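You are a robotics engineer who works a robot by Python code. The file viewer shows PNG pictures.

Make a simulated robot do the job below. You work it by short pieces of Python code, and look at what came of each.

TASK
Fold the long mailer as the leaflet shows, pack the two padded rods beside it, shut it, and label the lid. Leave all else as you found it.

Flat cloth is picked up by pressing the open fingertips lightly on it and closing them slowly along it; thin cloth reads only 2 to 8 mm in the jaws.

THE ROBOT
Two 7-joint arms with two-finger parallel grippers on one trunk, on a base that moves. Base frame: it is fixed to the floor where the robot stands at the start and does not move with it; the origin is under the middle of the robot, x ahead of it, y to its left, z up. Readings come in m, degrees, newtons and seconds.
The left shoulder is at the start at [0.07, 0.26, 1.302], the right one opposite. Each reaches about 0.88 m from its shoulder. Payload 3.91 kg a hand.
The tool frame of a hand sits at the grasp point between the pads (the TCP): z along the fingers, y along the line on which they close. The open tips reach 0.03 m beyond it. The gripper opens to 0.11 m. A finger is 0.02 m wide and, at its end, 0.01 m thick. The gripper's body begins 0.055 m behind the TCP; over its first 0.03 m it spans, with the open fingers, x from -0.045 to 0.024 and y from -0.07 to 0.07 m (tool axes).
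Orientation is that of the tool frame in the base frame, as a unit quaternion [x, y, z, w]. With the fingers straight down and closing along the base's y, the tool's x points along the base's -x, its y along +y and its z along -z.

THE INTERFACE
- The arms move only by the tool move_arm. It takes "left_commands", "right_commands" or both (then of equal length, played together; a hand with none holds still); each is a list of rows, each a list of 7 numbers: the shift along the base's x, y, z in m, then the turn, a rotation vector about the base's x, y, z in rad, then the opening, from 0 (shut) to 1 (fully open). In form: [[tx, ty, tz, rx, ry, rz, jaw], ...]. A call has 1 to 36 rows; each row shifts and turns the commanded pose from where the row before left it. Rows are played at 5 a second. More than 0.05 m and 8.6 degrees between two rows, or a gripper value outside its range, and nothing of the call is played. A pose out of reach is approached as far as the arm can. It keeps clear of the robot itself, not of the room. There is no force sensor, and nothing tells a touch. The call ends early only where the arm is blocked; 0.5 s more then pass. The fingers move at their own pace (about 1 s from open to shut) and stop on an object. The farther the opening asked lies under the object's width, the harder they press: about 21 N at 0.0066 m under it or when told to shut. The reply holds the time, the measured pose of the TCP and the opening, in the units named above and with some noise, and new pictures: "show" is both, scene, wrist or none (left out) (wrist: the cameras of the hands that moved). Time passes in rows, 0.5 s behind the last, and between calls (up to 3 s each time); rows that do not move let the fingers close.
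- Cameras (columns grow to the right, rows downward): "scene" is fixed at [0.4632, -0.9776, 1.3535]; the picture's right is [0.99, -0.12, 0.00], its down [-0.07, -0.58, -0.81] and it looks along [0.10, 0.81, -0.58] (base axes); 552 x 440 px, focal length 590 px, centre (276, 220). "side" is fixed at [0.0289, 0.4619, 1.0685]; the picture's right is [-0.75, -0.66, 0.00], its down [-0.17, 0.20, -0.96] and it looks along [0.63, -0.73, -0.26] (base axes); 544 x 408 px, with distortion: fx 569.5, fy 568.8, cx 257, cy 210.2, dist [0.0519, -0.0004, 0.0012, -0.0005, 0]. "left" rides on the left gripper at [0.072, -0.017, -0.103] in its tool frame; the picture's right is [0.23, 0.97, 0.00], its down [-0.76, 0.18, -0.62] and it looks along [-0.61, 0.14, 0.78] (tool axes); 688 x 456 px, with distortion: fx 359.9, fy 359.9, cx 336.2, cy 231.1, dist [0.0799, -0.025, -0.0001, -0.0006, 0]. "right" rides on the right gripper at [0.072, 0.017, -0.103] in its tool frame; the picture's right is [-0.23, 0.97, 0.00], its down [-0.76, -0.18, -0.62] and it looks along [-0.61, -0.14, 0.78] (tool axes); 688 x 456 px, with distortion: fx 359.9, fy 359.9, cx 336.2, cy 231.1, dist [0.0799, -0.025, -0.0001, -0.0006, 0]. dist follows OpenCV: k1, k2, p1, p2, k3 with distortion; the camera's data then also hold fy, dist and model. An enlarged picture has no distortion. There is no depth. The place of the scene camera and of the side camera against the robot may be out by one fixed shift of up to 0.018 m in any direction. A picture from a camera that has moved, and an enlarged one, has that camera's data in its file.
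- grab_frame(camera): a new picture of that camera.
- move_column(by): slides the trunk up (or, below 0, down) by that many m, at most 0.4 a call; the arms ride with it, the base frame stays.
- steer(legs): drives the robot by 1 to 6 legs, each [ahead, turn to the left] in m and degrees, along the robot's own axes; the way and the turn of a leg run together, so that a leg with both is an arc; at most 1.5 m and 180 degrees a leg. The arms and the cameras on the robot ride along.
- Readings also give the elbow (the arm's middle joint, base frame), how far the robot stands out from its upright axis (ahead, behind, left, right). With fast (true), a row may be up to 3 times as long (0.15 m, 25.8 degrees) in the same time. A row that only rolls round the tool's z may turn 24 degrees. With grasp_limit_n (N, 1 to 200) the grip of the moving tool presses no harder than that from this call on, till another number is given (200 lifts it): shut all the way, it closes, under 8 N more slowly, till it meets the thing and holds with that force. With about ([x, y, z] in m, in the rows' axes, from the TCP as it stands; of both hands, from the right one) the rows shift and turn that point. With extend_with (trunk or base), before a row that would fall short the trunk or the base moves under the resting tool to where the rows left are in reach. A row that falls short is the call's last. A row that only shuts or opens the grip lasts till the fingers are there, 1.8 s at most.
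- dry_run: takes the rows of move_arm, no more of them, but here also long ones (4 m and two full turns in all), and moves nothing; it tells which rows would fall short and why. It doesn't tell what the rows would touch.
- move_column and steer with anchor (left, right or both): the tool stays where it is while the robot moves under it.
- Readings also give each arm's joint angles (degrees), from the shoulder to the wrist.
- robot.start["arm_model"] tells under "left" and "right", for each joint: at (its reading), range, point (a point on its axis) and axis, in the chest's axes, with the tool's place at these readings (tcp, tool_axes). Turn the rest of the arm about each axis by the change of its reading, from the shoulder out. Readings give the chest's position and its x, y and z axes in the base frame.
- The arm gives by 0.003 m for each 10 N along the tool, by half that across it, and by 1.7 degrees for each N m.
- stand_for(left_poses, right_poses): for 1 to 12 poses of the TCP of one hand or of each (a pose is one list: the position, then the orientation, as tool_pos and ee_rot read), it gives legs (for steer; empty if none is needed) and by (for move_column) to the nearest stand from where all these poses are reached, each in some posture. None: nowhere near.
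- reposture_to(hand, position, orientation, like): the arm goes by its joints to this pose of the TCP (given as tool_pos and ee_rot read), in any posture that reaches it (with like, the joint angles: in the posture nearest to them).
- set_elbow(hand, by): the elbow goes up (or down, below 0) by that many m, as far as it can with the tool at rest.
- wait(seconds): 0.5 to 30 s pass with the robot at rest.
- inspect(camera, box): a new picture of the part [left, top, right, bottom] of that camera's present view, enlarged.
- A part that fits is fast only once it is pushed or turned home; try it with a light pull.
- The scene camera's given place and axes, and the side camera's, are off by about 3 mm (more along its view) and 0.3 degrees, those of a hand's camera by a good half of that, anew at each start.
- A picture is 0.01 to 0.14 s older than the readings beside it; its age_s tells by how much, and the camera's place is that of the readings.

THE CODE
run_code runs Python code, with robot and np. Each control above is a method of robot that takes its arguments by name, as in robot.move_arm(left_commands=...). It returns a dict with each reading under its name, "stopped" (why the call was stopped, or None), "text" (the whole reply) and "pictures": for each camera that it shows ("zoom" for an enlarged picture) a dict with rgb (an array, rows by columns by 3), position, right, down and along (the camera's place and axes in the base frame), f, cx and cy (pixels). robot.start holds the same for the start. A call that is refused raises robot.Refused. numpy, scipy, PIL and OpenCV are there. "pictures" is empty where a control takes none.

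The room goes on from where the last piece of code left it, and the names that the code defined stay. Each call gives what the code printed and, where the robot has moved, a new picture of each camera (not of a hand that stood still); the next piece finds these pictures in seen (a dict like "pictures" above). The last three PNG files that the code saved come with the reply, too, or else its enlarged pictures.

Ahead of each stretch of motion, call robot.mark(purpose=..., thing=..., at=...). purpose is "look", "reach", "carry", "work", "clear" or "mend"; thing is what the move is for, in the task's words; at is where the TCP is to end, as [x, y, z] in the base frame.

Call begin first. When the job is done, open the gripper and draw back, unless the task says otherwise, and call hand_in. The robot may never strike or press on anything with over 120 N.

Request:
begin()

```text
The code runs in /workdir/runs/start0.
t: 0.0
left_tool_pos: [0.6467, 0.0202, 1.0022]
left_ee_rot: [0.0, 1.0, 0.0, 0.0]
left_gripper_width: 0.1103
left_joint angles: [52.3, -17.9, -15.8, 57.3, 5.4, -111.7, 18.6]
left_elbow: [0.3731, 0.1375, 1.106]
right_tool_pos: [0.4564, -0.3637, 1.0035]
right_ee_rot: [0.0, 1.0, 0.0, 0.0]
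right_gripper_width: 0.11
right_joint angles: [89.9, 54.2, -96.9, 113.7, -83.6, -2.9, 149.4]
right_elbow: [0.3181, -0.5482, 1.2976]
trunk travel left (down, up): [-0.812, 0.128]
robot x, y, heading: [0.0004, -0.0025, -0.0]
stands out: [0.695, 0.284, 0.331, 0.62]
chest position: [0.0005, -0.0004, 1.3021]
chest axes: [[1.0, 0.0, -0.0002], [0.0, 1.0, 0.0002], [0.0002, -0.0002, 1.0]]
at 0 s; pictures: scene, right, left, side
```

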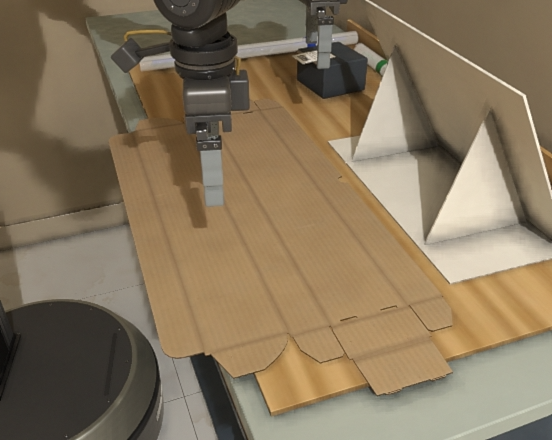

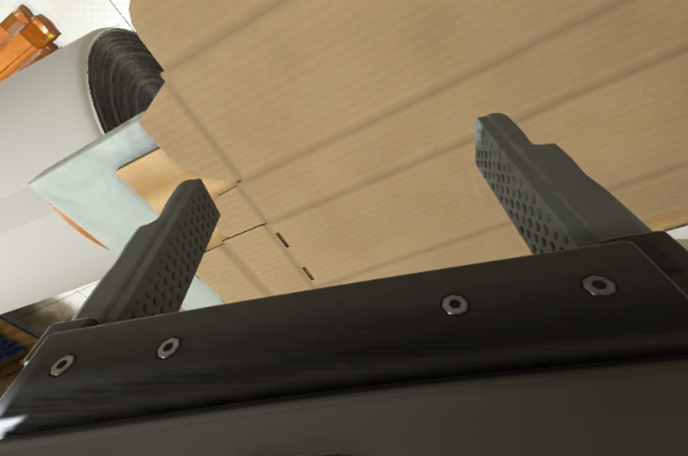

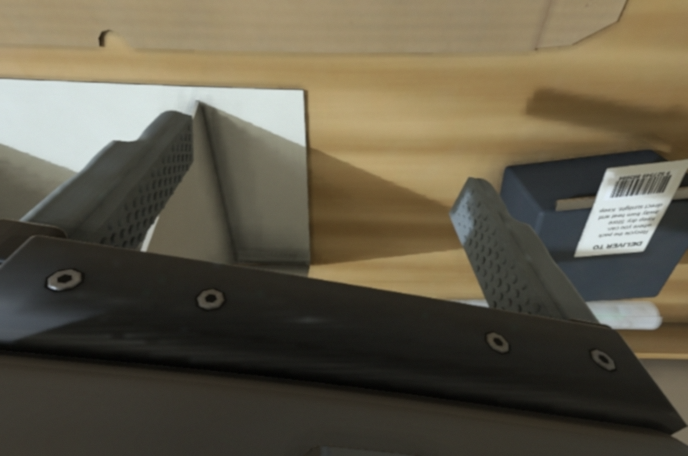

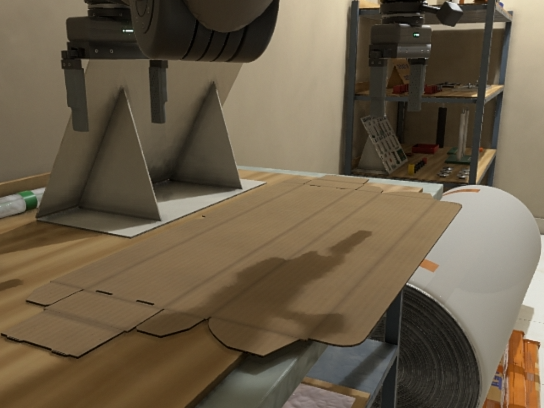

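```python
print(robot.start.keys())
for k,v in robot.start.items():
    if k not in('pictures','text'): print(k,v)
for c,p in robot.start['pictures'].items():
    print(c,{k:(v if k!='rgb' else v.shape) for k,v in p.items()})
r=robot.inspect(camera='scene',box=[276,0,552,220])
r=robot.inspect(camera='side',box=[0,30,272,234])
r=robot.inspect(camera='scene',box=[100,0,376,220])
```

```text
dict_keys(['stopped', 'text', 't', 'left_tool_pos', 'left_ee_rot', 'left_gripper_width', 'left_joint angles', 'left_elbow', 'right_tool_pos', 'right_ee_rot', 'right_gripper_width', 'right_joint angles', 'right_elbow', 'trunk travel left (down, up)', 'robot x, y, heading', 'stands out', 'chest position', 'chest axes', 'pictures', 'arm_model'])
stopped None
t 0.0
left_tool_pos [0.6467, 0.0202, 1.0022]
left_ee_rot [0.0, 1.0, 0.0, 0.0]
left_gripper_width 0.1103
left_joint angles [52.3, -17.9, -15.8, 57.3, 5.4, -111.7, 18.6]
left_elbow [0.3731, 0.1375, 1.106]
right_tool_pos [0.4564, -0.3637, 1.0035]
right_ee_rot [0.0, 1.0, 0.0, 0.0]
right_gripper_width 0.11
right_joint angles [89.9, 54.2, -96.9, 113.7, -83.6, -2.9, 149.4]
right_elbow [0.3181, -0.5482, 1.2976]
trunk travel left (down, up) [-0.812, 0.128]
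robot x, y, heading [0.0004, -0.0025, -0.0]
stands out [0.695, 0.284, 0.331, 0.62]
chest position [0.0005, -0.0004, 1.3021]
chest axes [[1.0, 0.0, -0.0002], [0.0, 1.0, 0.0002], [0.0002, -0.0002, 1.0]]
arm_model {'left': {'at': [52.29, -17.87, -15.8, 57.29, 5.42, -111.74, 18.55], 'range': [[-66.0, 170.0], [-23.0, 147.0], [-147.0, 147.0], [2.0, 144.0], [-84.0, 84.0], [-115.0, 115.0], [-172.0, 172.0]], 'point': [[0.0697, 0.1881, 0.0], [0.0697, 0.2604, 0.0], [0.1552, 0.2256, -0.066], [0.3709, 0.1363, -0.195], [0.5782, 0.0435, -0.1381], [0.6465, 0.0206, -0.1094], [0.6465, 0.0206, -0.1644]], 'axis': [[0.0, -1.0, 0.0002], [0.6115, 0.0002, 0.7912], [-0.7531, 0.3069, 0.5819], [-0.4001, -0.9158, -0.0348], [-0.3514, 0.1182, 0.9287], [-0.3184, -0.948, 0.0002], [-0.0003, 0.0004, 1.0]], 'slides': [False, False, False, False, False, False, False], 'tcp': [0.6466, 0.0205, -0.2994], 'tool_axes': [[-1.0, 0.0002, -0.0003], [0.0002, 1.0, -0.0004], [0.0003, -0.0004, -1.0]]}, 'right': {'at': [89.85, 54.2, -96.88, 113.68, -83.65, -2.88, 149.37], 'range': [[-66.0, 170.0], [-23.0, 147.0], [-147.0, 147.0], [2.0, 144.0], [-84.0, 84.0], [-115.0, 115.0], [-172.0, 172.0]], 'point': [[0.0697, -0.1875, 0.0001], [0.0697, -0.2599, 0.0001], [0.1362, -0.3519, 0.0], [0.3161, -0.5487, -0.0041], [0.4593, -0.3655, -0.0314], [0.4559, -0.3636, -0.1089], [0.4559, -0.3636, -0.1639]], 'axis': [[0.0, -1.0, 0.0002], [-0.0024, -0.0002, -1.0], [0.585, -0.811, -0.0012], [0.0996, 0.0703, 0.9925], [0.859, -0.5095, -0.0501], [0.5101, 0.8601, -0.0007], [-0.0002, -0.0006, -1.0]], 'slides': [False, False, False, False, False, False, False], 'tcp': [0.4558, -0.3637, -0.2989], 'tool_axes': [[-1.0, 0.0007, 0.0002], [0.0006, 1.0, -0.0006], [-0.0002, -0.0006, -1.0]]}}
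scene {'position': array([ 0.4632, -0.9776,  1.3535]), 'right': array([ 0.9929, -0.119 ,  0.    ]), 'down': array([-0.0695, -0.5801, -0.8116]), 'along': array([ 0.0966,  0.8058, -0.5843]), 'f': 589.7, 'cx': 276.0, 'cy': 220.0, 'age_s': 0.106, 'rgb': (440, 552, 3)}
right {'position': array([ 0.3841, -0.3471,  1.1062]), 'right': array([2.269e-01, 9.739e-01, 4.000e-04]), 'down': array([ 0.7622, -0.1778,  0.6225]), 'along': array([ 0.6063, -0.141 , -0.7826]), 'f': 359.9, 'cx': 336.2, 'cy': 231.1, 'fy': 359.9, 'dist': array([ 0.0799, -0.025 , -0.0001, -0.0006,  0.    ]), 'model': 'radial', 'age_s': 0.044, 'rgb': (456, 688, 3)}
left {'position': array([0.5738, 0.0026, 1.1059]), 'right': array([-2.274e-01,  9.738e-01, -8.000e-04]), 'down': array([0.7618, 0.1785, 0.6227]), 'along': array([ 0.6066,  0.141 , -0.7824]), 'f': 359.9, 'cx': 336.2, 'cy': 231.1, 'fy': 359.9, 'dist': array([ 0.0799, -0.025 , -0.0001, -0.0006,  0.    ]), 'model': 'radial', 'age_s': 0.025, 'rgb': (456, 688, 3)}
side {'position': array([0.0289, 0.4619, 1.0685]), 'right': array([-0.7546, -0.6562,  0.    ]), 'down': array([-0.1722,  0.198 , -0.965 ]), 'along': array([ 0.6332, -0.7281, -0.2624]), 'f': 569.5, 'cx': 257.0, 'cy': 210.2, 'fy': 568.8, 'dist': array([ 0.0519, -0.0004,  0.0012, -0.0005,  0.    ]), 'model': 'radial', 'age_s': 0.106, 'rgb': (408, 544, 3)}
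at 0 s; pictures: 002_zoom.png, 003_zoom.png, 004_zoom.png
```

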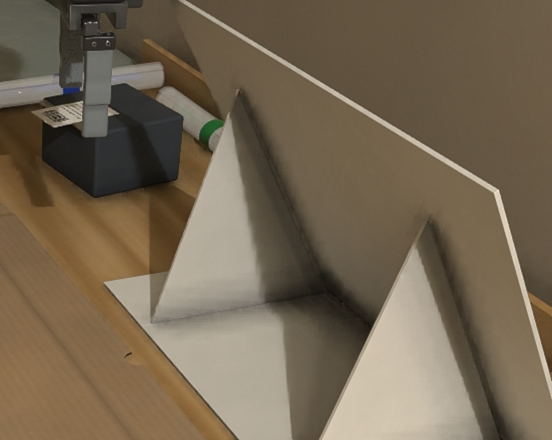

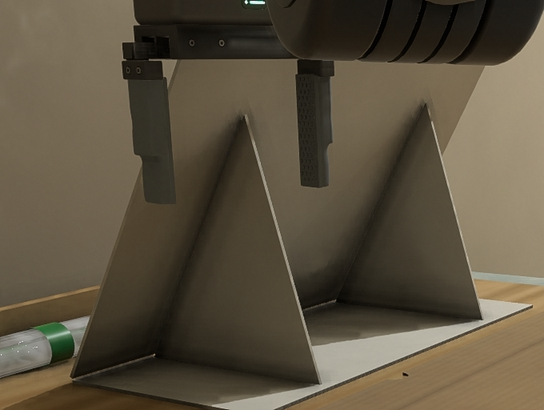

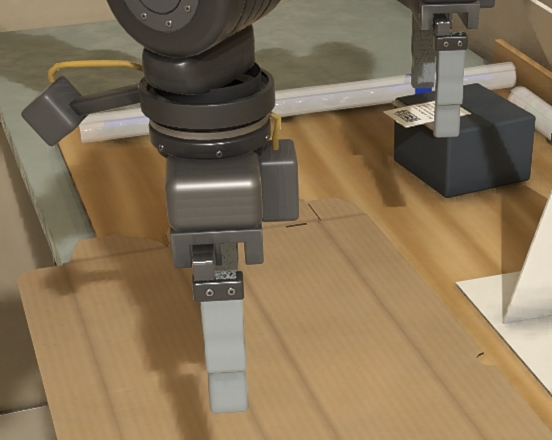

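```python
import cv2, os
from PIL import Image
from scipy.spatial.transform import Rotation as Rot
np.set_printoptions(precision=4,suppress=True,linewidth=150)
def ray(p,uv):
    u,v=uv
    fx=p['f'];fy=p.get('fy',fx)
    if p.get('dist') is not None:
        K=np.array([[fx,0,p['cx']],[0,fy,p['cy']],[0,0,1.]])
        x,y=cv2.undistortPoints(np.array([[[u,v]]],float),K,np.array(p['dist'],float))[0,0]
    else:
        x=(u-p['cx'])/fx;y=(v-p['cy'])/fy
    d=np.array(p['along'])+x*np.array(p['right'])+y*np.array(p['down'])
    return np.array(p['position'],float),d/np.linalg.norm(d)
def onz(p,uv,z):
    o,d=ray(p,uv);return o+d*(z-o[2])/d[2]
def onplane(p,uv,pt,n):
    o,d=ray(p,uv);n=np.array(n,float);return o+d*((np.array(pt)-o)@n)/(d@n)
def proj(p,X):
    X=np.atleast_2d(X)-np.array(p['position'])
    c=np.stack([X@p['right'],X@p['down'],X@p['along']],1)
    x=c[:,0]/c[:,2];y=c[:,1]/c[:,2]
    if p.get('dist') is not None:
        k1,k2,p1,p2,k3=p['dist'];r2=x*x+y*y;s=1+k1*r2+k2*r2*r2+k3*r2**3
        x,y=x*s+2*p1*x*y+p2*(r2+2*x*x),y*s+p1*(r2+2*y*y)+2*p2*x*y
    return np.stack([x*p['f']+p['cx'],y*p.get('fy',p['f'])+p['cy']],1)
def tri(*obs):
    A=np.zeros((3,3));b=np.zeros(3);rs=[]
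    for p,uv in obs:
        o,d=ray(p,uv);M=np.eye(3)-np.outer(d,d);A+=M;b+=M@o;rs.append((o,M))
    X=np.linalg.solve(A,b)
    return X,[round(float(np.linalg.norm(M@(X-o))),4) for o,M in rs]
def save(a,name): Image.fromarray(np.asarray(a).astype(np.uint8)).save(name)
def zoom(cam,box):
    return robot.inspect(camera=cam,box=box)['pictures']['zoom']
S0=robot.start['pictures']
Z1=zoom('scene',[300,270,480,413])
Z2=zoom('side',[0,250,200,400])
Z3=zoom('scene',[140,270,320,413])
print({k:(v if k!='rgb' else v.shape) for k,v in Z1.items()})
print(os.listdir('.'))
```

```text
{'position': array([ 0.4632, -0.9776,  1.3535]), 'right': array([ 0.9929, -0.119 ,  0.    ]), 'down': array([-0.0695, -0.5801, -0.8116]), 'along': array([ 0.0966,  0.8058, -0.5843]), 'f': 1808.3, 'cx': -73.6, 'cy': -152.6, 'age_s': 0.106, 'rgb': (440, 552, 3)}
['now.json', '.link', '.new', '.mark', '.shown', 'printed.txt', 'pics']
at 0 s; pictures: 005_zoom.png, 006_zoom.png, 007_zoom.png
```

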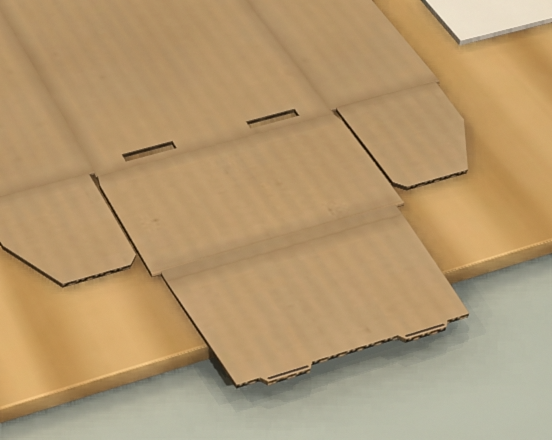

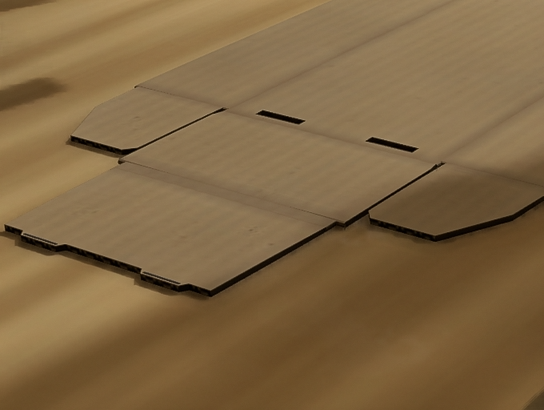

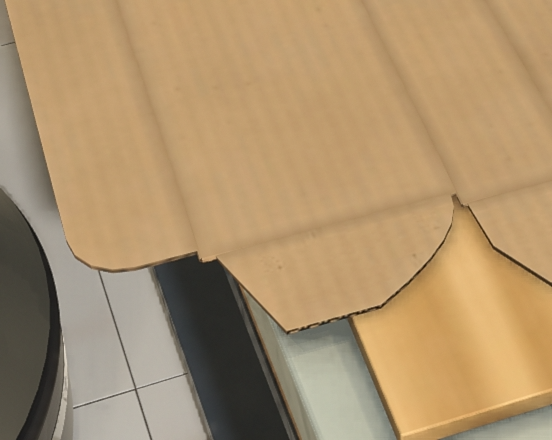

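```python
print(tri((S0['scene'],(329,141)),(S0['side'],(133,237)),(S0['left'],(304,90))))
print(tri((S0['scene'],(329,141)),(S0['side'],(133,237))))
print(tri((S0['scene'],(329,141)),(S0['left'],(304,90))))
print(tri((S0['side'],(133,237)),(S0['left'],(304,90))))
print(tri((S0['scene'],(451,283)),(S0['side'],(264,183))))
print(tri((Z1,(149,152)),(S0['right'],(282.5,240))))
print(tri((Z1,(273,118)),(S0['right'],(308,273))))
for c in ['left','right']:
    P=np.array(robot.start[c+'_tool_pos'])
    for s in(-1,1):
        q=P+[0,s*0.06,-0.03]
        print(c,s,proj(S0['scene'],q),proj(S0['side'],q))
ZA=zoom('scene',[180,140,260,220])
ZB=zoom('side',[340,40,460,130])
ZC=zoom('side',[50,50,190,150])
```

```text
(array([ 0.6728, -0.004 ,  0.8198]), [0.0088, 0.0039, 0.0065])
(array([ 0.6775, -0.0084,  0.8206]), [0.0051, 0.0051])
(array([ 0.6743, -0.0017,  0.8197]), [0.0074, 0.0074])
(array([ 0.6656, -0.0021,  0.8206]), [0.001, 0.001])
(array([ 0.7698, -0.411 ,  0.8159]), [0.0009, 0.0009])
(array([ 0.6158, -0.4585,  0.811 ]), [0.0034, 0.0034])
(array([ 0.6718, -0.4457,  0.8103]), [0.0043, 0.0043])
left -1 [[317.7911  73.606 ]] [[156.949  127.9622]]
left 1 [[306.3884  48.9976]] [[ 79.0056 136.9187]]
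right -1 [[211.8239 209.0162]] [[414.2706 114.6905]]
right 1 [[208.9257 156.7035]] [[377.3706 120.9462]]
at 0 s; pictures: 008_zoom.png, 009_zoom.png, 010_zoom.png
```

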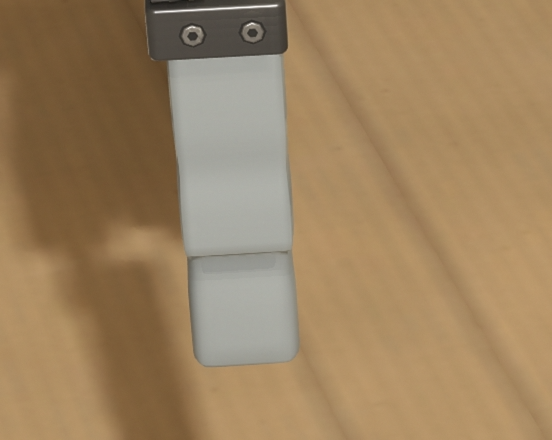

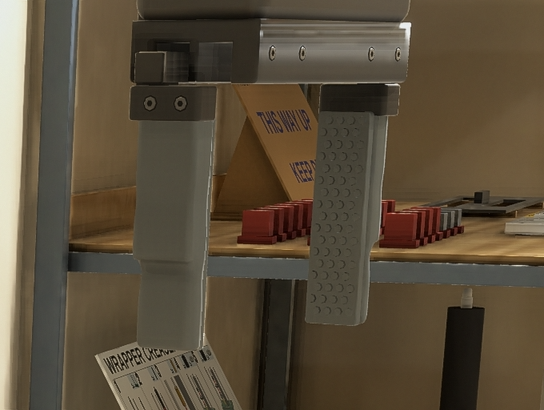

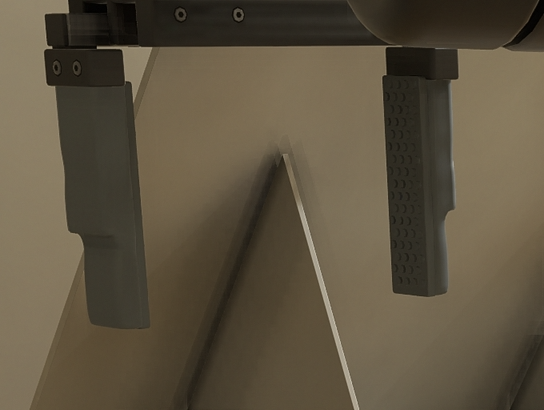

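```python
from scipy.optimize import least_squares
L=np.array(robot.start['left_tool_pos']);R_=np.array(robot.start['right_tool_pos'])
def shifted(p,s): q=dict(p);q['position']=np.array(p['position'])+s;return q
obs_sc=[(ZA,(247,363),R_+[0,-0.065,-0.03]),(S0['scene'],(323.5,68),L+[0,-0.065,-0.03])]
obs_si=[(ZB,(168,349),R_+[0,0.065,-0.03]),(ZB,(331,324),R_+[0,-0.055,-0.03]),(ZC,(117,328),L+[0,0.065,-0.03]),(ZC,(410,294),L+[0,-0.055,-0.03])]
def res(s,obs):
    out=[]
    for p,uv,X in obs:
        o,d=ray(shifted(p,s),uv);v=X-o;out+=list(v-d*(v@d))
    return np.array(out)
for o in(obs_sc,obs_si,obs_sc+obs_si):
    r=least_squares(lambda s:np.r_[res(s,o),0.02*s],np.zeros(3));print(r.x,res(r.x,o))
```

```text
[-0.0041  0.0178 -0.0188] [ 0.0005 -0.0002 -0.0003 -0.0005  0.0002  0.0003]
[-0.0047  0.0091 -0.0055] [ 0.0007  0.0003  0.0002 -0.0002 -0.0002  0.0006  0.0005  0.0009 -0.0002 -0.0009 -0.001  -0.0006]
[-0.0036  0.006  -0.0078] [ 0.0001 -0.0016 -0.0024 -0.0037 -0.0014 -0.0054  0.0013  0.0005  0.0021  0.0002 -0.0002  0.0026  0.0018  0.0025  0.0017  0.0003  0.0002  0.0014]
at 0 s; pictures: none, as the robot has not moved
```

```python
ZL1=zoom('left',[60,0,340,186])
ZL2=zoom('left',[460,0,688,151])
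ZR1=zoom('right',[170,160,370,293])
```

```text
at 0 s; pictures: 011_zoom.png, 012_zoom.png, 013_zoom.png
```

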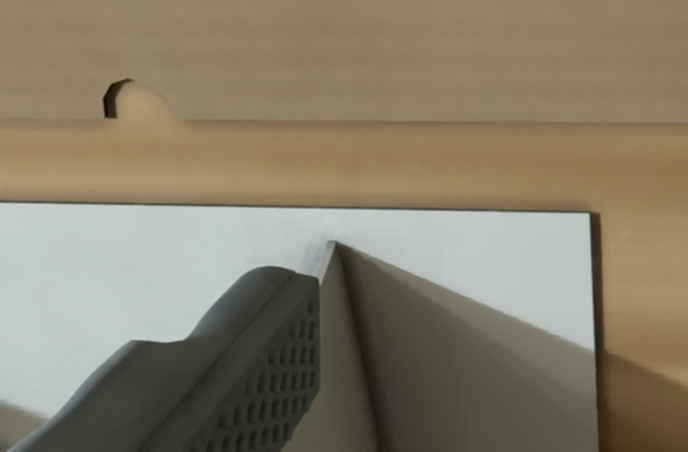

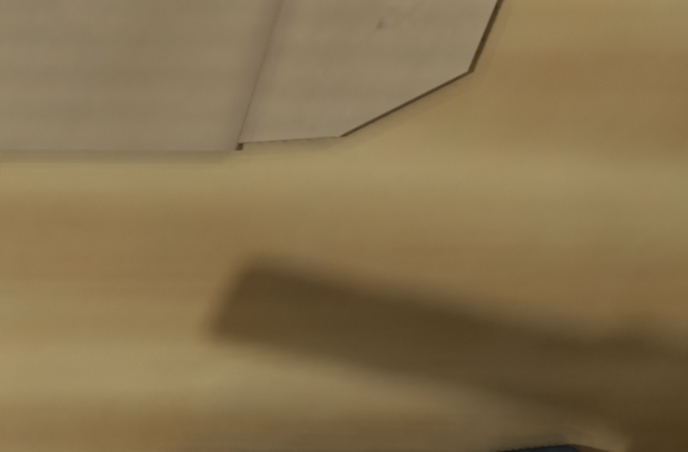

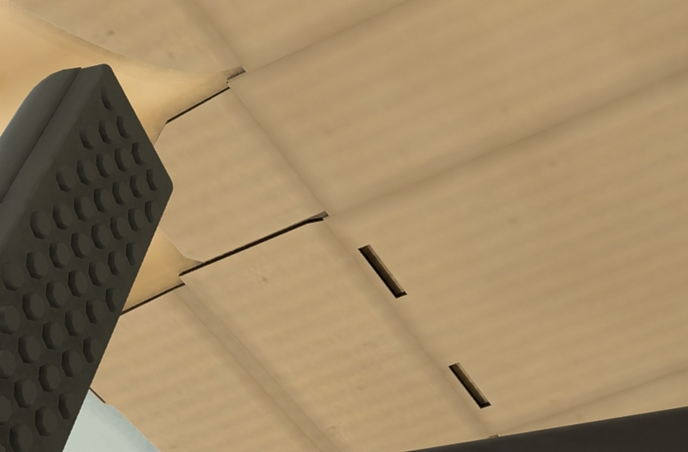

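```python
ZS1=zoom('scene',[300,120,400,200])
ZS2=zoom('side',[110,170,270,290])
ZS3=zoom('scene',[215,70,315,150])
```

```text
at 0 s; pictures: 014_zoom.png, 015_zoom.png, 016_zoom.png
```

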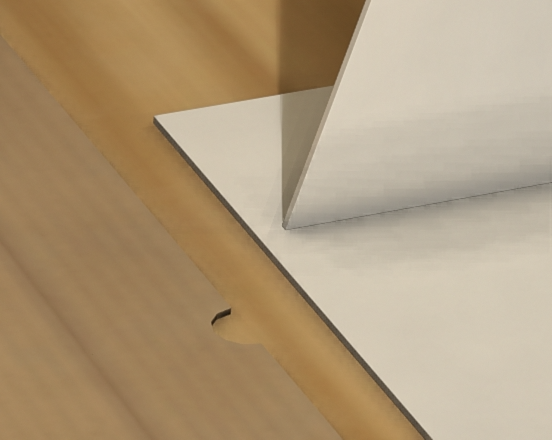

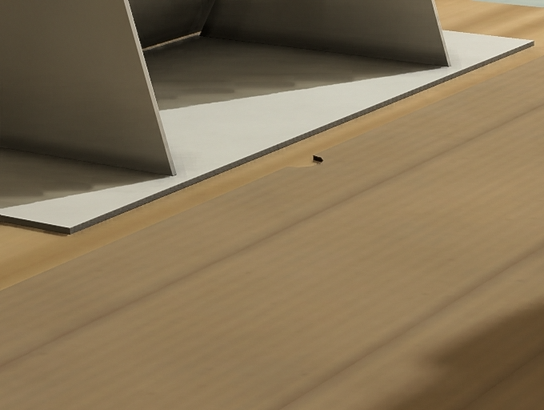

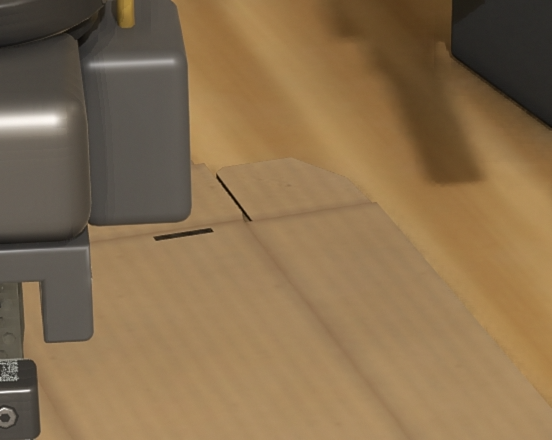

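```python
pts={
 'A':[('sc',ZS1,(154,118)),('si',ZS2,(69,228)),('l',ZL1,(590,212))],
 'gus':[('sc',ZS1,(285,229)),('si',ZS2,(175,175)),('l',ZL1,(331,240))],
 'B':[('sc',Z1,(460,40)),('si',ZS2,(533,41))],
 's1':[('sc',Z1,(149,152)),('r',ZR1,(383,271))],
 's2':[('sc',Z1,(273,118)),('r',ZR1,(470,385))],
 'c1':[('sc',Z1,(93,174)),('r',ZR1,(326,213))],
 'c2':[('sc',Z3,(455,194)),('r',ZR1,(243,68))],
 'fl':[('sc',ZS3,(376,202)),('l',ZL2,(240,146)),('si',Z2,(136,86))],
 'fl2':[('sc',ZS3,(292,157)),('l',ZL2,(469,71)),('si',Z2,(71,137))],
 's3':[('sc',ZS3,(184,234)),('si',Z2,(281,117))],
}
names=list(pts)
def adj(p,s,w):
    q=dict(p);q['position']=np.array(p['position'])+s;Rm=Rot.from_rotvec(w)
    for k in('right','down','along'): q[k]=Rm.apply(p[k])
    return q
def f(x):
    sh=x[:3]
    cam={'sc':(sh+x[3:6],x[6:9]),'si':(x[9:12]+x[12:15],x[15:18]),'l':(x[18:21],x[21:24]),'r':(x[24:27],x[27:30])}
    out=[*(x[:3]/0.01),*(x[9:12]/0.01),*(x[3:6]/0.003),*(x[12:15]/0.003),*(x[6:9]/0.005),*(x[15:18]/0.005),*(x[18:21]/0.0015),*(x[24:27]/0.0015),*(x[21:24]/0.003),*(x[27:30]/0.003)]
    X=x[31:].reshape(-1,3)
    def e(c,p,uv,Q,s=0.0007):
        o,d=ray(adj(p,*cam[c]),uv);v=Q-o;return list((v-d*(v@d))/s)
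    for n,Q in zip(names,X):
        for c,p,uv in pts[n]: out+=e(c,p,uv,Q)
        if n not in('A','B','gus'): out.append((Q[2]-x[30])/0.0007)
    out.append((X[0][2]-X[2][2])/0.0005)
    for p,uv,Q in obs_sc: out+=e('sc',p,uv,Q,0.001)
    for p,uv,Q in obs_si: out+=e('si',p,uv,Q,0.001)
    return np.array(out)
x0=np.r_[np.zeros(30),0.815,np.concatenate([tri(*[(p,uv) for c,p,uv in pts[n]])[0] for n in names])]
r=least_squares(f,x0);x=r.x
CAL={'scene':(x[:3]+x[3:6],x[6:9]),'side':(x[9:12]+x[12:15],x[15:18]),'left':(x[18:21],x[21:24]),'right':(x[24:27],x[27:30])}
print(CAL,x[30],r.cost);print(dict(zip(names,x[31:].reshape(-1,3))))
def cal(p,c): return adj(p,*CAL[c]) if c in('scene','side') else p
def topview(p,z,x0=0.25,x1=1.05,y0=-0.7,y1=0.5,s=1000,grid=True):
    # image: up=+x, left=+y
    H=int((x1-x0)*s);W=int((y1-y0)*s)
    xs=x1-np.arange(H)/s;ys=y1-np.arange(W)/s
    Xg,Yg=np.meshgrid(xs,ys,indexing='ij')
    Pn=np.stack([Xg.ravel(),Yg.ravel(),np.full(Xg.size,z)],1)
    uv=proj(p,Pn).reshape(H,W,2).astype(np.float32)
    c=(Pn-p['position'])
    bad=((c@p['along'])<0.3*np.linalg.norm(c,axis=1)).reshape(H,W)
    uv[bad]=-10
    im=cv2.remap(np.ascontiguousarray(p['rgb']),uv[...,0],uv[...,1],cv2.INTER_CUBIC)
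    if grid:
        for gx in np.arange(np.ceil(x0*10)/10,x1,0.1):
            for gy in np.arange(np.ceil(y0*10)/10,y1,0.1):
                u,v=int(round((y1-gy)*s)),int(round((x1-gx)*s))
                cv2.drawMarker(im,(u,v),(255,0,0),cv2.MARKER_CROSS,8,1)
                cv2.putText(im,'%.1f,%.1f'%(gx,gy),(u+3,v-3),0,0.33,(0,0,255),1)
    return im
ZT=x[30]
save(topview(cal(S0['scene'],'scene'),ZT),'t1.png')
save(topview(cal(S0['side'],'side'),ZT),'t2.png')
```

```text
{'scene': (array([-0.0011,  0.0098, -0.0127]), array([-0.0016,  0.0007,  0.0048])), 'side': (array([-0.0019,  0.0089, -0.0045]), array([-0.0012,  0.0038, -0.0023])), 'left': (array([ 0.0017,  0.0018, -0.0006]), array([ 0.002 , -0.0019,  0.0008])), 'right': (array([ 0.0002, -0.0001,  0.    ]), array([-0.0002, -0.0001,  0.0001]))} 0.8107483886415997 8.838227898246018
{'A': array([0.6715, 0.0006, 0.8109]), 'gus': array([ 0.6992, -0.0798,  0.8114]), 'B': array([ 0.7603, -0.4084,  0.8109]), 's1': array([ 0.6115, -0.4589,  0.8107]), 's2': array([ 0.6664, -0.446 ,  0.8108]), 'c1': array([ 0.5863, -0.4684,  0.8107]), 'c2': array([ 0.5336, -0.4734,  0.8107]), 'fl': array([0.6066, 0.1616, 0.8107]), 'fl2': array([0.5792, 0.2053, 0.8106]), 's3': array([0.5322, 0.141 , 0.811 ])}
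at 0 s; pictures: t1.png, t2.png
```

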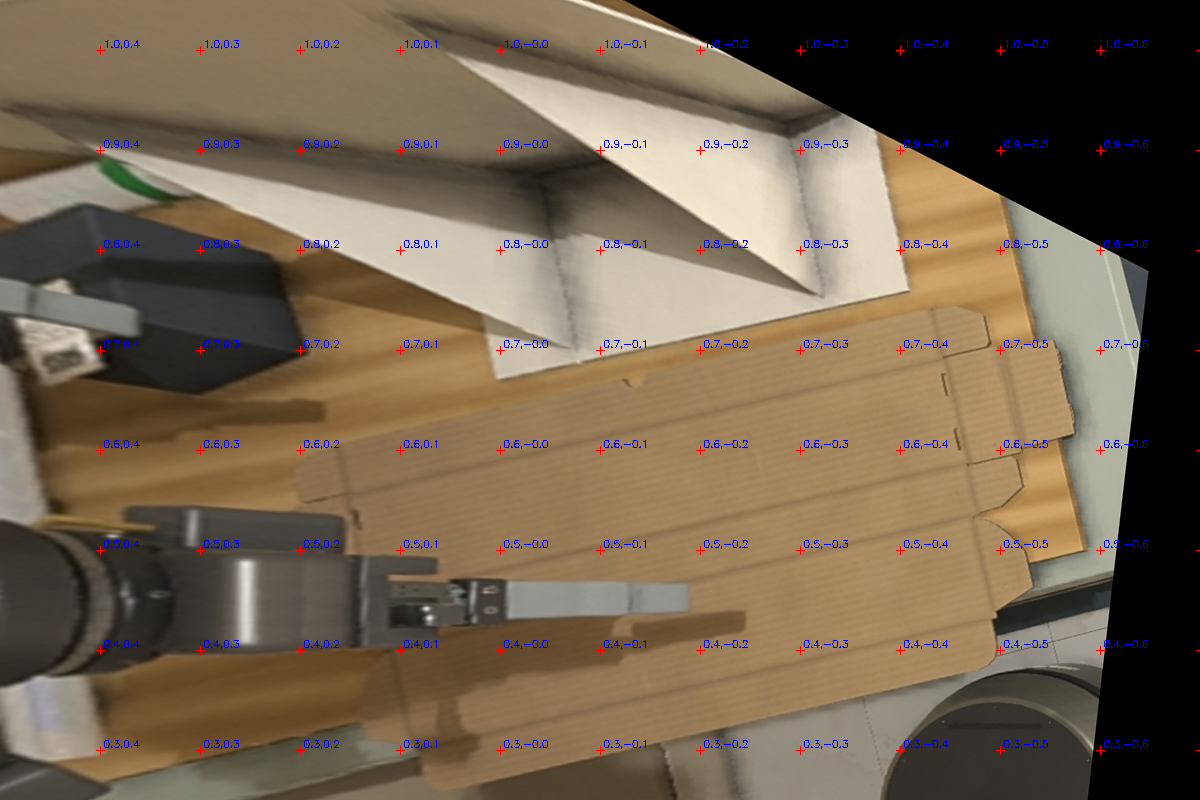

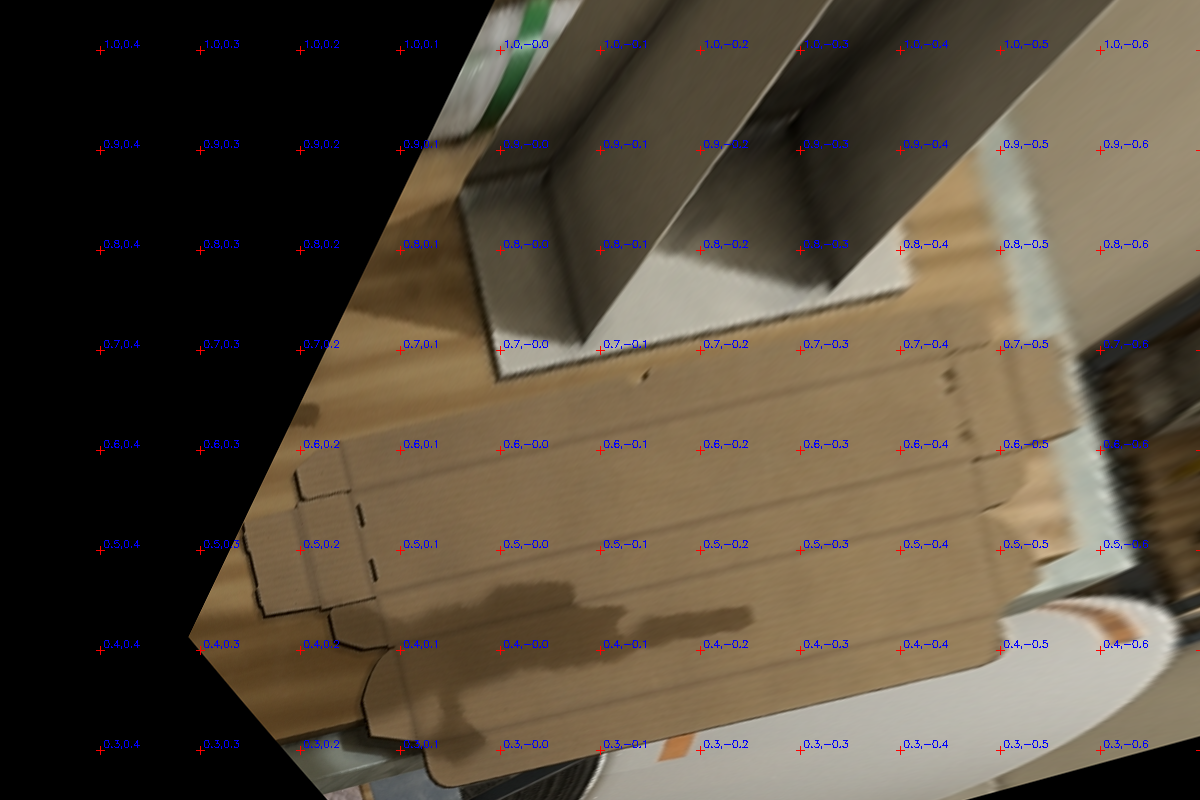

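```python
def lsave(): pass
TH=np.radians(12.8);O=np.array([0.57,-0.155,0.])
def setframe(o,th):
    global O,TH,U,V,RB
    O=np.array([o[0],o[1],0.]);TH=th
    U=np.array([np.cos(th),np.sin(th),0]);V=np.array([-np.sin(th),np.cos(th),0]);RB=Rot.from_rotvec([0,0,th])
setframe(O,TH)
Zv=np.array([0,0,1.])
def W(u,v,z): return O+u*U+v*V+np.array([0,0,z])
def B(X): X=np.array(X);return np.array([(X-O)@U,(X-O)@V,X[2]])
def bview(p,z,u0,u1,v0,v1,s=3000,step=0.02,grid=True):
    H=int((u1-u0)*s);Wd=int((v1-v0)*s)
    us=u1-np.arange(H)/s;vs=v1-np.arange(Wd)/s
    Ug,Vg=np.meshgrid(us,vs,indexing='ij')
    Pn=O+Ug.reshape(-1,1)*U+Vg.reshape(-1,1)*V+[0,0,z]
    uv=proj(p,Pn).reshape(H,Wd,2).astype(np.float32)
    c=(Pn-p['position']);bad=((c@p['along'])<0.3*np.linalg.norm(c,axis=1)).reshape(H,Wd);uv[bad]=-10
    im=cv2.remap(np.ascontiguousarray(p['rgb']),uv[...,0],uv[...,1],cv2.INTER_CUBIC)
    if grid:
        for g in np.arange(np.ceil(u0/step-1e-6)*step,u1,step):
            y=int(round((u1-g)*s));cv2.putText(im,'%.0f'%(g*1000),(2,y+4),0,0.4,(255,0,0),1)
            for h in np.arange(np.ceil(v0/step-1e-6)*step,v1,step):
                cv2.drawMarker(im,(int(round((v1-h)*s)),y),(0,0,255),cv2.MARKER_CROSS,5,1)
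        for h in np.arange(np.ceil(v0/step-1e-6)*step,v1,step):
            cv2.putText(im,'%.0f'%(h*1000),(int(round((v1-h)*s))-14,12),0,0.4,(255,0,0),1)
    return im
a=zoom('scene',[150,240,470,420]);b=zoom('side',[0,220,380,400])
save(bview(cal(a,'scene'),ZT,-0.28,0.13,-0.44,-0.24,2500),'t1.png')
save(bview(cal(b,'side'),ZT,-0.28,0.13,0.24,0.44,2500),'t2.png')
for nm,(p,c,l) in {'Z1':(Z1,'scene',[(93,174),(335,108),(439,83),(123,155),(173,142),(175,147),(125,161),(247,122),(296,110),(298,115),(249,127),(152,275),(162,273),(404,205),(236,385),(468,315),(268,380),(311,369),(404,338),(447,326),(63,285),(132,264),(135,256),(408,188),(467,171),(464,120)]),
  'Z3':(Z3,'scene',[(455,194),(468,206),(199,252),(201,260),(218,259),(288,331),(381,306),(103,271),(66,238),(493,248)]),
  'Z2':(Z2,'side',[(136,86),(224,108),(441,162),(257,114),(264,111),(305,120),(298,124),(366,141),(373,137),(419,148),(412,152),(120,160),(345,222),(5,226),(211,291),(71,137),(436,236)])}.items():
    print(nm)
    for uv in l: print(uv,np.round(B(onz(cal(p,c),uv,ZT))[:2]*1000,1))
```

```text
Z1
(93, 174) [ -53.5 -309.3]
(335, 108) [  56.9 -308.3]
(439, 83) [ 106.  -309.6]
(123, 155) [ -37.8 -303.7]
(173, 142) [ -15.5 -303.8]
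(175, 147) [ -16.  -306.6]
(125, 161) [ -38.4 -307.1]
(247, 122) [  18.4 -303.5]
(296, 110) [  40.9 -304. ]
(298, 115) [  40.3 -306.9]
(249, 127) [  17.8 -306.4]
(152, 275) [ -53.4 -364.5]
(162, 273) [ -49.4 -364.9]
(404, 205) [  55.1 -365.2]
(236, 385) [ -46.7 -420. ]
(468, 315) [  48.3 -420.4]
(268, 380) [ -35.  -421.9]
(311, 369) [ -18.2 -422.7]
(404, 338) [  20.5 -421.8]
(447, 326) [  38.2 -422.2]
(63, 285) [ -86.9 -357.8]
(132, 264) [ -58.3 -357.1]
(135, 256) [ -55.5 -353.9]
(408, 188) [  61.4 -357.8]
(467, 171) [  88.6 -357.6]
(464, 120) [ 103.7 -332.3]
Z3
(455, 194) [-105.8 -302.4]
(468, 206) [-103.2 -310. ]
(199, 252) [-208.5 -298. ]
(201, 260) [-208.8 -302.1]
(218, 259) [-202.5 -303.7]
(288, 331) [-186.9 -345.5]
(381, 306) [-151.2 -345.8]
(103, 271) [-245. -295.]
(66, 238) [-255.2 -274.1]
(493, 248) [-101.8 -333.4]
Z2
(136, 86) [105.8 300.7]
(224, 108) [ 56.4 300.3]
(441, 162) [-52.3 299.4]
(257, 114) [ 40.3 298.5]
(264, 111) [ 39.9 294.9]
(305, 120) [ 19.2 293.8]
(298, 124) [ 18.9 298.2]
(366, 141) [-15.3 298. ]
(373, 137) [-15.2 293.8]
(419, 148) [-37.3 293.3]
(412, 152) [-37.2 297.5]
(120, 160) [ 54.8 355.6]
(345, 222) [-52.6 354.1]
(5, 226) [ 48.  412.1]
(211, 291) [-46.3 410.8]
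(71, 137) [ 87.9 349.8]
(436, 236) [-86.5 347.3]
at 0 s; pictures: t1.png, t2.png
```

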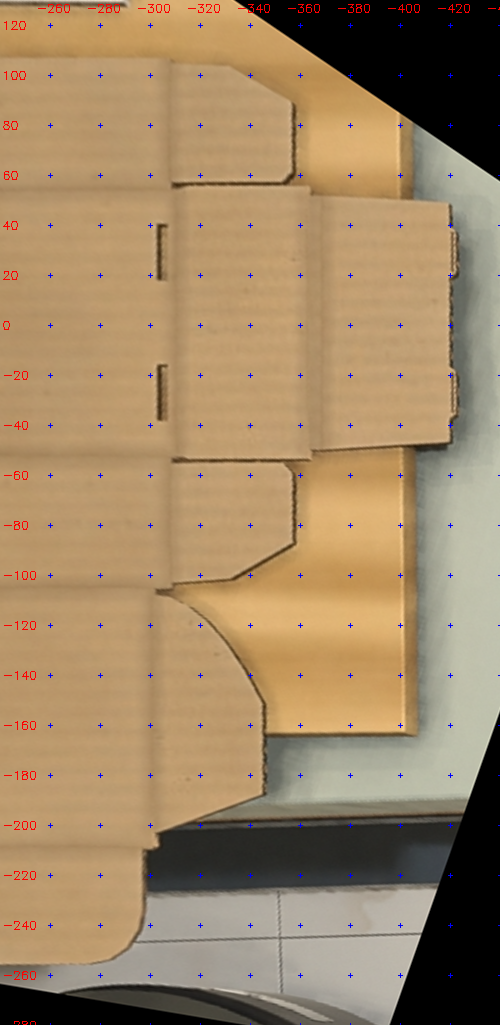

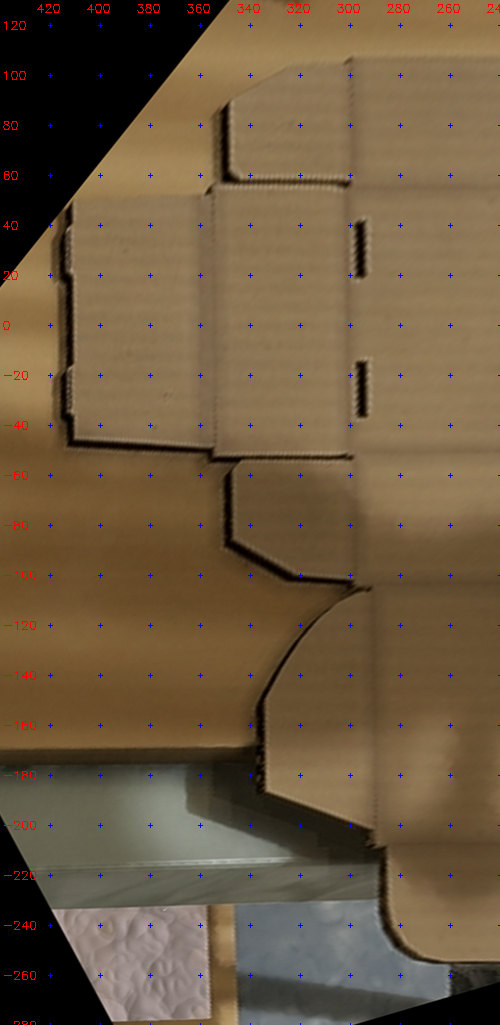

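```python
setframe(W(0.0013,-0.0047,0),TH)
sc=cal(S0['scene'],'scene');si=cal(S0['side'],'side')
def T(a,b):
    X,e=tri((sc,a),(si,b));print(a,b,X,'box',B(X),e);return X
g1=T((395,45),(122,87));g2=T((491,110),(213,81))
for uv in [(37,220),(77,208),(168,180)]: print(uv,B(onz(si,uv,ZT)))
pb=onz(si,(37,220),ZT)
print('A',B([0.6715,0.0006,0.81]),'B',B([0.7603,-0.4084,0.81]))
n=np.cross(g2-g1,pb-g1);n/=np.linalg.norm(n);print(n)
for uv in [(525,95),(366,1)]: print(B(onplane(sc,uv,g1,n)))
print(B([0,0,0]))
a=zoom('scene',[280,0,400,96]);b=zoom('left',[440,120,688,340]);c=zoom('side',[0,160,100,235])
ZD1,ZD2,ZD3=a,b,c
```

```text
(395, 45) (122, 87) [ 0.7584 -0.0634  1.0144] box [0.2027 0.0523 1.0144] [0.0006, 0.0006]
(491, 110) (213, 81) [ 0.8137 -0.3115  1.0143] box [ 0.2017 -0.2019  1.0143] [0.0006, 0.0006]
(37, 220) [0.3174 0.1353 0.8107]
(77, 208) [0.3165 0.0524 0.8107]
(168, 180) [ 0.3173 -0.2029  0.8107]
A [0.1322 0.1339 0.81  ] B [ 0.1281 -0.2846  0.81  ]
[0.8513 0.1894 0.4894]
[ 0.1669 -0.2888  1.0756]
[0.1705 0.1031 1.0722]
[-0.5228  0.2821  0.    ]
at 0 s; pictures: 019_zoom.png, 020_zoom.png, 021_zoom.png
```

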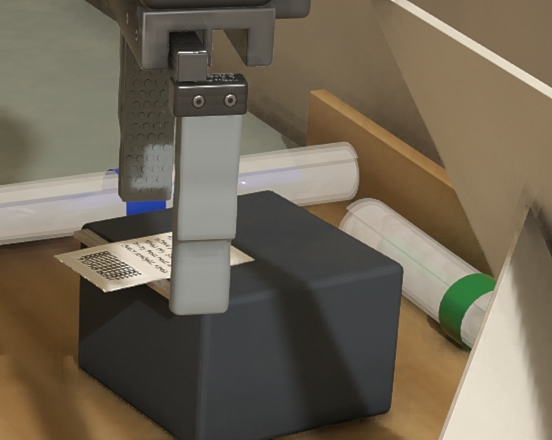

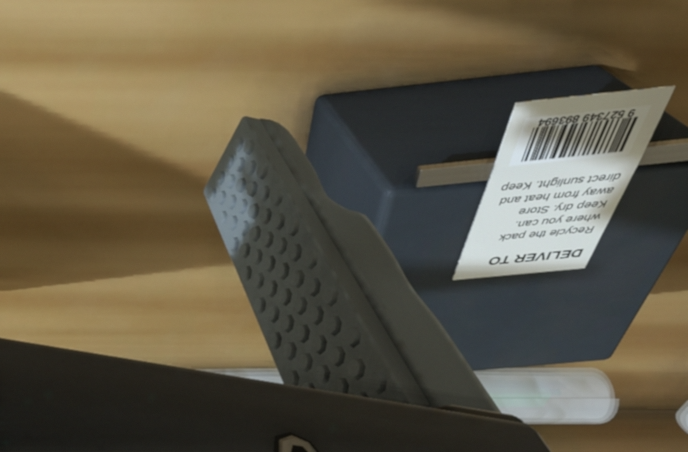

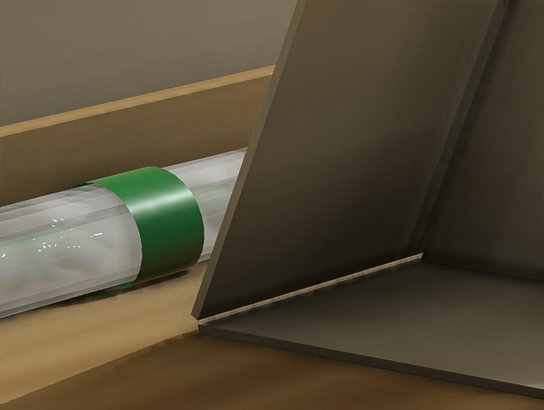

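```python
a=cal(zoom('scene',[0,240,280,440]),'scene');b=cal(zoom('side',[160,290,320,408]),'side');c=cal(zoom('scene',[60,0,400,170]),'scene')
E1,E2,E3=a,b,c
```

```text
at 0 s; pictures: 022_zoom.png, 023_zoom.png, 024_zoom.png
```

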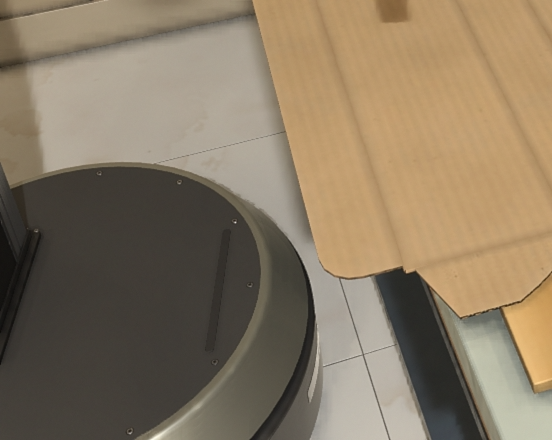

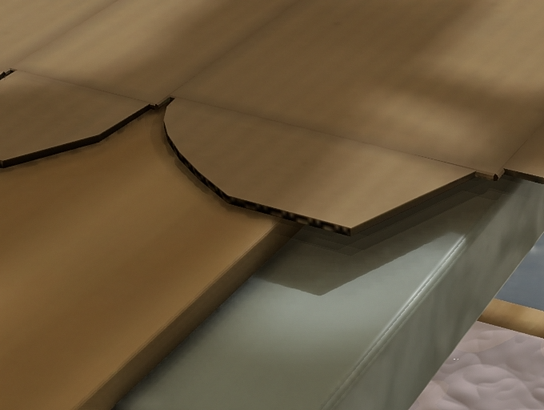

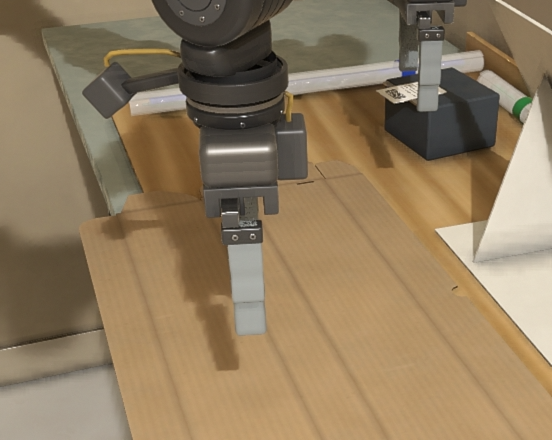

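```python
for zz in (0.795,0.79):
    print('z',zz)
    print(' green edge',[B(onz(sc,uv,zz))[:2] for uv in [(218,362),(250,440),(130,132),(86,17)]],[B(onz(E2,uv,zz))[:2] for uv in [(465,240),(330,400)]])
    print(' green far',[B(onz(ZD1 if 0 else cal(ZD1,'scene'),uv,zz))[:2] for uv in [(240,110),(290,140)]])
    print(' board foot',[B(onz(E2,uv,zz))[:2] for uv in [(300,232),(120,405)]])
print('board top',[B(onz(E2,uv,0.808))[:2] for uv in [(285,220),(85,400)]],[B(onz(sc,uv,0.808))[:2] for uv in [(272,412),(552,312),(130,67)]])
print('wall foot',[onz(sc,uv,0.0) for uv in [(0,275),(125,248)]])
print('rim',B(onz(cal(ZD1,'scene'),(312,92),0.85)),B(onz(cal(ZD1,'scene'),(312,92),0.86)))
print('green rod band',(lambda t:(B(t[0]),t[1]))(tri((cal(ZD1,'scene'),(470,310)),(cal(ZD3,'side'),(145,225)))))
print('green rod end',(lambda t:(B(t[0]),t[1]))(tri((cal(ZD1,'scene'),(358,217)),(ZD2,(615,398)))))
print('blue rod',[B(onz(E3,uv,0.825)) for uv in [(131,104),(483,61),(408,70)]])
AM=robot.start['arm_model']
def fk(hand,q,full=False):
    m=AM[hand];Rm=Rot.identity();t=np.zeros(3);P=[]
    for i in range(7):
        p=Rm.apply(m['point'][i])+t;ax=Rm.apply(m['axis'][i]);P.append(p)
        r=Rot.from_rotvec(ax/np.linalg.norm(ax)*np.radians(q[i]-m['at'][i]))
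        Rm=r*Rm;t=r.apply(t-p)+p
    tcp=Rm.apply(m['tcp'])+t;Rt=Rm*Rot.from_matrix(np.array(m['tool_axes']).T)
    return (tcp,Rt,np.array(P)) if full else (tcp,Rt)
for h in('left','right'):
    P=np.array(AM[h]['point']);print(h,np.linalg.norm(P[3]-P[1]),np.linalg.norm(P[5]-P[3]),np.linalg.norm(P[5]-P[1]))
    print([ (a,round(float(np.linalg.norm(fk(h,[0,0,0,a,0,0,0],True)[2][5]-P[1])),3)) for a in (2,15,30,57,90,120,144)])
```

```text
z 0.795
 green edge [array([-0.1966, -0.2996]), array([-0.1918, -0.4116]), array([-0.2116,  0.3277]), array([-0.2307,  1.1268])] [array([-0.205,  0.305]), array([-0.2071,  0.3861])]
 green far [array([0.4431, 0.818 ]), array([0.4486, 0.7536])]
 board foot [array([-0.164 ,  0.3224]), array([-0.1652,  0.4109])]
z 0.79
 green edge [array([-0.1958, -0.2953]), array([-0.1909, -0.4084]), array([-0.2109,  0.3377]), array([-0.2302,  1.1441])] [array([-0.2016,  0.297 ]), array([-0.2037,  0.3796])]
 green far [array([0.4498, 0.8325]), array([0.4553, 0.7675])]
 board foot [array([-0.1597,  0.3147]), array([-0.161 ,  0.4049])]
board top [array([-0.1686,  0.3389]), array([-0.1683,  0.4287])] [array([-0.162 , -0.3958]), array([ 0.2217, -0.3725]), array([-0.1655,  0.6419])]
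wall foot [array([-0.3065,  0.6639,  0.    ]), array([0.107 , 0.7659, 0.    ])]
rim [0.4226 0.6751 0.85  ] [0.4082 0.6458 0.86  ]
green rod band (array([0.265 , 0.2064, 0.8861]), [0.0247, 0.0247])
green rod end (array([0.3867, 0.5365, 0.8253]), [0.0012, 0.0012])
blue rod [array([-0.143 ,  0.6075,  0.825 ]), array([0.4202, 0.6064, 0.825 ]), array([0.2905, 0.6073, 0.825 ])]
left 0.3796672885567046 0.31091672518537816 0.6341692518563163
[(2, 0.689), (15, 0.69), (30, 0.681), (57, 0.635), (90, 0.533), (120, 0.402), (144, 0.279)]
right 0.37965252534389915 0.25453701106126 0.41446969732418315
[(2, 0.689), (15, 0.69), (30, 0.681), (57, 0.635), (90, 0.533), (120, 0.402), (144, 0.279)]
at 0 s; pictures: none, as the robot has not moved
```

```python
LAST=dict(robot.start)
CMD={h:[np.array(robot.start[h+'_tool_pos'],float),Rot.from_quat(robot.start[h+'_ee_rot']),1.0] for h in('left','right')}
def chestRT():
    return np.array(LAST['chest position']),Rot.from_matrix(np.array(LAST['chest axes']).T)
def ik(hand,p,Rt,q0=None,dz=0,w=0.002):
    c,Rc=chestRT();c=c+[0,0,dz];pl=Rc.inv().apply(p-c);Rl=Rc.inv()*Rt
    q0=np.array(LAST[hand+'_joint angles'] if q0 is None else q0,float)
    lo,hi=np.array(AM[hand]['range']).T
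    def f(q):
        t,r=fk(hand,q);return np.r_[(t-pl)*10,(r*Rl.inv()).as_rotvec(),w*np.radians(q-q0)]
    s=least_squares(f,np.clip(q0,lo+2.01,hi-2.01),bounds=(lo+2,hi-2),x_scale=30)
    return s.x,np.linalg.norm(s.fun[:6])
def ori(zdir,xdir):
    # box-frame directions of tool z and (approx) tool x
    z=np.array(zdir,float);z/=np.linalg.norm(z);x=np.array(xdir,float);x-=z*(x@z);x/=np.linalg.norm(x)
    return RB*Rot.from_matrix(np.stack([x,np.cross(z,x),z],1))
def camof(hand,p,Rt):
    s=1 if hand=='left' else -1
    d=dict(position=p+Rt.apply([0.072,-0.017*s,-0.103]),right=Rt.apply([0.2274*s,0.9738,0]),down=Rt.apply([-0.762,0.178*s,-0.6226]),along=Rt.apply([-0.6065,0.141*s,0.7825]),f=359.9,cx=336.2,cy=231.1,dist=np.array([0.0799,-0.025,0,0,0]))
    return d
def path(hand,wps,step=0.035,dang=7.0,n=None):
    # wps: list of (pos,Rot,jaw[,rows]) ; returns list of absolute poses
    p,R,j=CMD[hand];out=[]
    for w in wps:
        p2=p if w[0] is None else np.array(w[0],float);R2=R if w[1] is None else w[1];j2=j if w[2] is None else w[2]
        rv=(R2*R.inv()).as_rotvec()
        k=w[3] if len(w)>3 else int(max(1,np.ceil(np.linalg.norm(p2-p)/step),np.ceil(np.degrees(np.linalg.norm(rv))/dang)))
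        for i in range(1,k+1):
            t=i/k;out.append((p+(p2-p)*t,Rot.from_rotvec(rv*t)*R,j+(j2-j)*t))
        p,R,j=p2,R2,j2
    return out
def torows(hand,poses):
    p,R,j=CMD[hand];rows=[]
    for p2,R2,j2 in poses:
        rows.append([*map(float,p2-p),*map(float,(R2*R.inv()).as_rotvec()),float(np.clip(j2,0,1))]);p,R=p2,R2
    return rows
def status(r=None):
    r=r or LAST
    for h in('left','right'):
        p=np.array(r[h+'_tool_pos']);R=Rot.from_quat(r[h+'_ee_rot'])
        print(h,'box',B(p),'err(mm,box)',np.round(RB.inv().apply(p-CMD[h][0])*1000,1),'rot',np.round(np.degrees(RB.inv().apply((R*CMD[h][1].inv()).as_rotvec())),1),'w',r[h+'_gripper_width'],'q',r[h+'_joint angles'],'elb',B(r[h+'_elbow']))
    print('t',r['t'],'stopped',r['stopped'],'chest',r['chest position'])
def pad(l,r):
    n=max(len(l or []),len(r or []))
    return [None if not a else a+[a[-1]]*(n-len(a)) for a in(l,r)]
def play(l=None,r=None,dry=False,quiet=False,**kw):
    l,r=pad(l,r);n=len(l or r)
    if dry:
        a={}
        st=max(1,int(np.ceil(n/36)))
        for h,x in(('left',l),('right',r)):
            if x: a[h+'_commands']=torows(h,x[::-1][::st][::-1])
        o=robot.dry_run(**a);print(n,'rows:',o['text']);return o
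    global LAST
    for i in range(0,n,36):
        a={}
        for h,x in(('left',l),('right',r)):
            if x: a[h+'_commands']=torows(h,x[i:i+36])
        o=robot.move_arm(**a,**kw);LAST=o
        for h,x in(('left',l),('right',r)):
            if x: CMD[h]=list(x[i:i+36][-1])
        if o['stopped']: print('STOPPED',o['text']);break
    if not quiet: status()
    return o
LC=np.array([W(0.317,0.134,0.815),W(0.317,-0.285,0.815),W(0.168,-0.285,1.075),W(0.168,0.134,1.075)]);lc=LC.mean(0);ln=U*0.87+Zv*0.49
best=[]
for u in(0.2,0.24,0.28):
  for v in(0.02,0.08,0.14):
    for z in(1.18,1.25):
      for az in(60,80,100):
        for tu in(0,0.2):
         for tv in(0,-0.2):
          Rt=ori([tu,tv,-1],[np.cos(np.radians(az)),np.sin(np.radians(az)),0]);p=W(u,v,z)
          wr=p-Rt.apply([0,0,0.19])
          if np.linalg.norm(wr-[0.07,0.26,1.302])>0.67: continue
          c=camof('left',p,Rt);uv=proj(c,LC);d=c['position']-lc
          best.append((round(d@ln/np.linalg.norm(d),3),u,v,z,az,tu,tv,np.round(uv).astype(int).tolist()))
best.sort(reverse=True)
for b in best[:30]: print(b)
```

```text
(np.float64(0.279), 0.2, 0.14, 1.18, 60, 0.2, -0.2, [[359, -71], [409, 209], [380, 369], [241, 116]])
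(np.float64(0.225), 0.2, 0.14, 1.18, 80, 0.2, -0.2, [[383, -55], [349, 221], [283, 369], [239, 82]])
(np.float64(0.174), 0.2, 0.14, 1.18, 100, 0.2, -0.2, [[399, -30], [286, 216], [180, 349], [250, 47]])
at 0 s; pictures: none, as the robot has not moved
```

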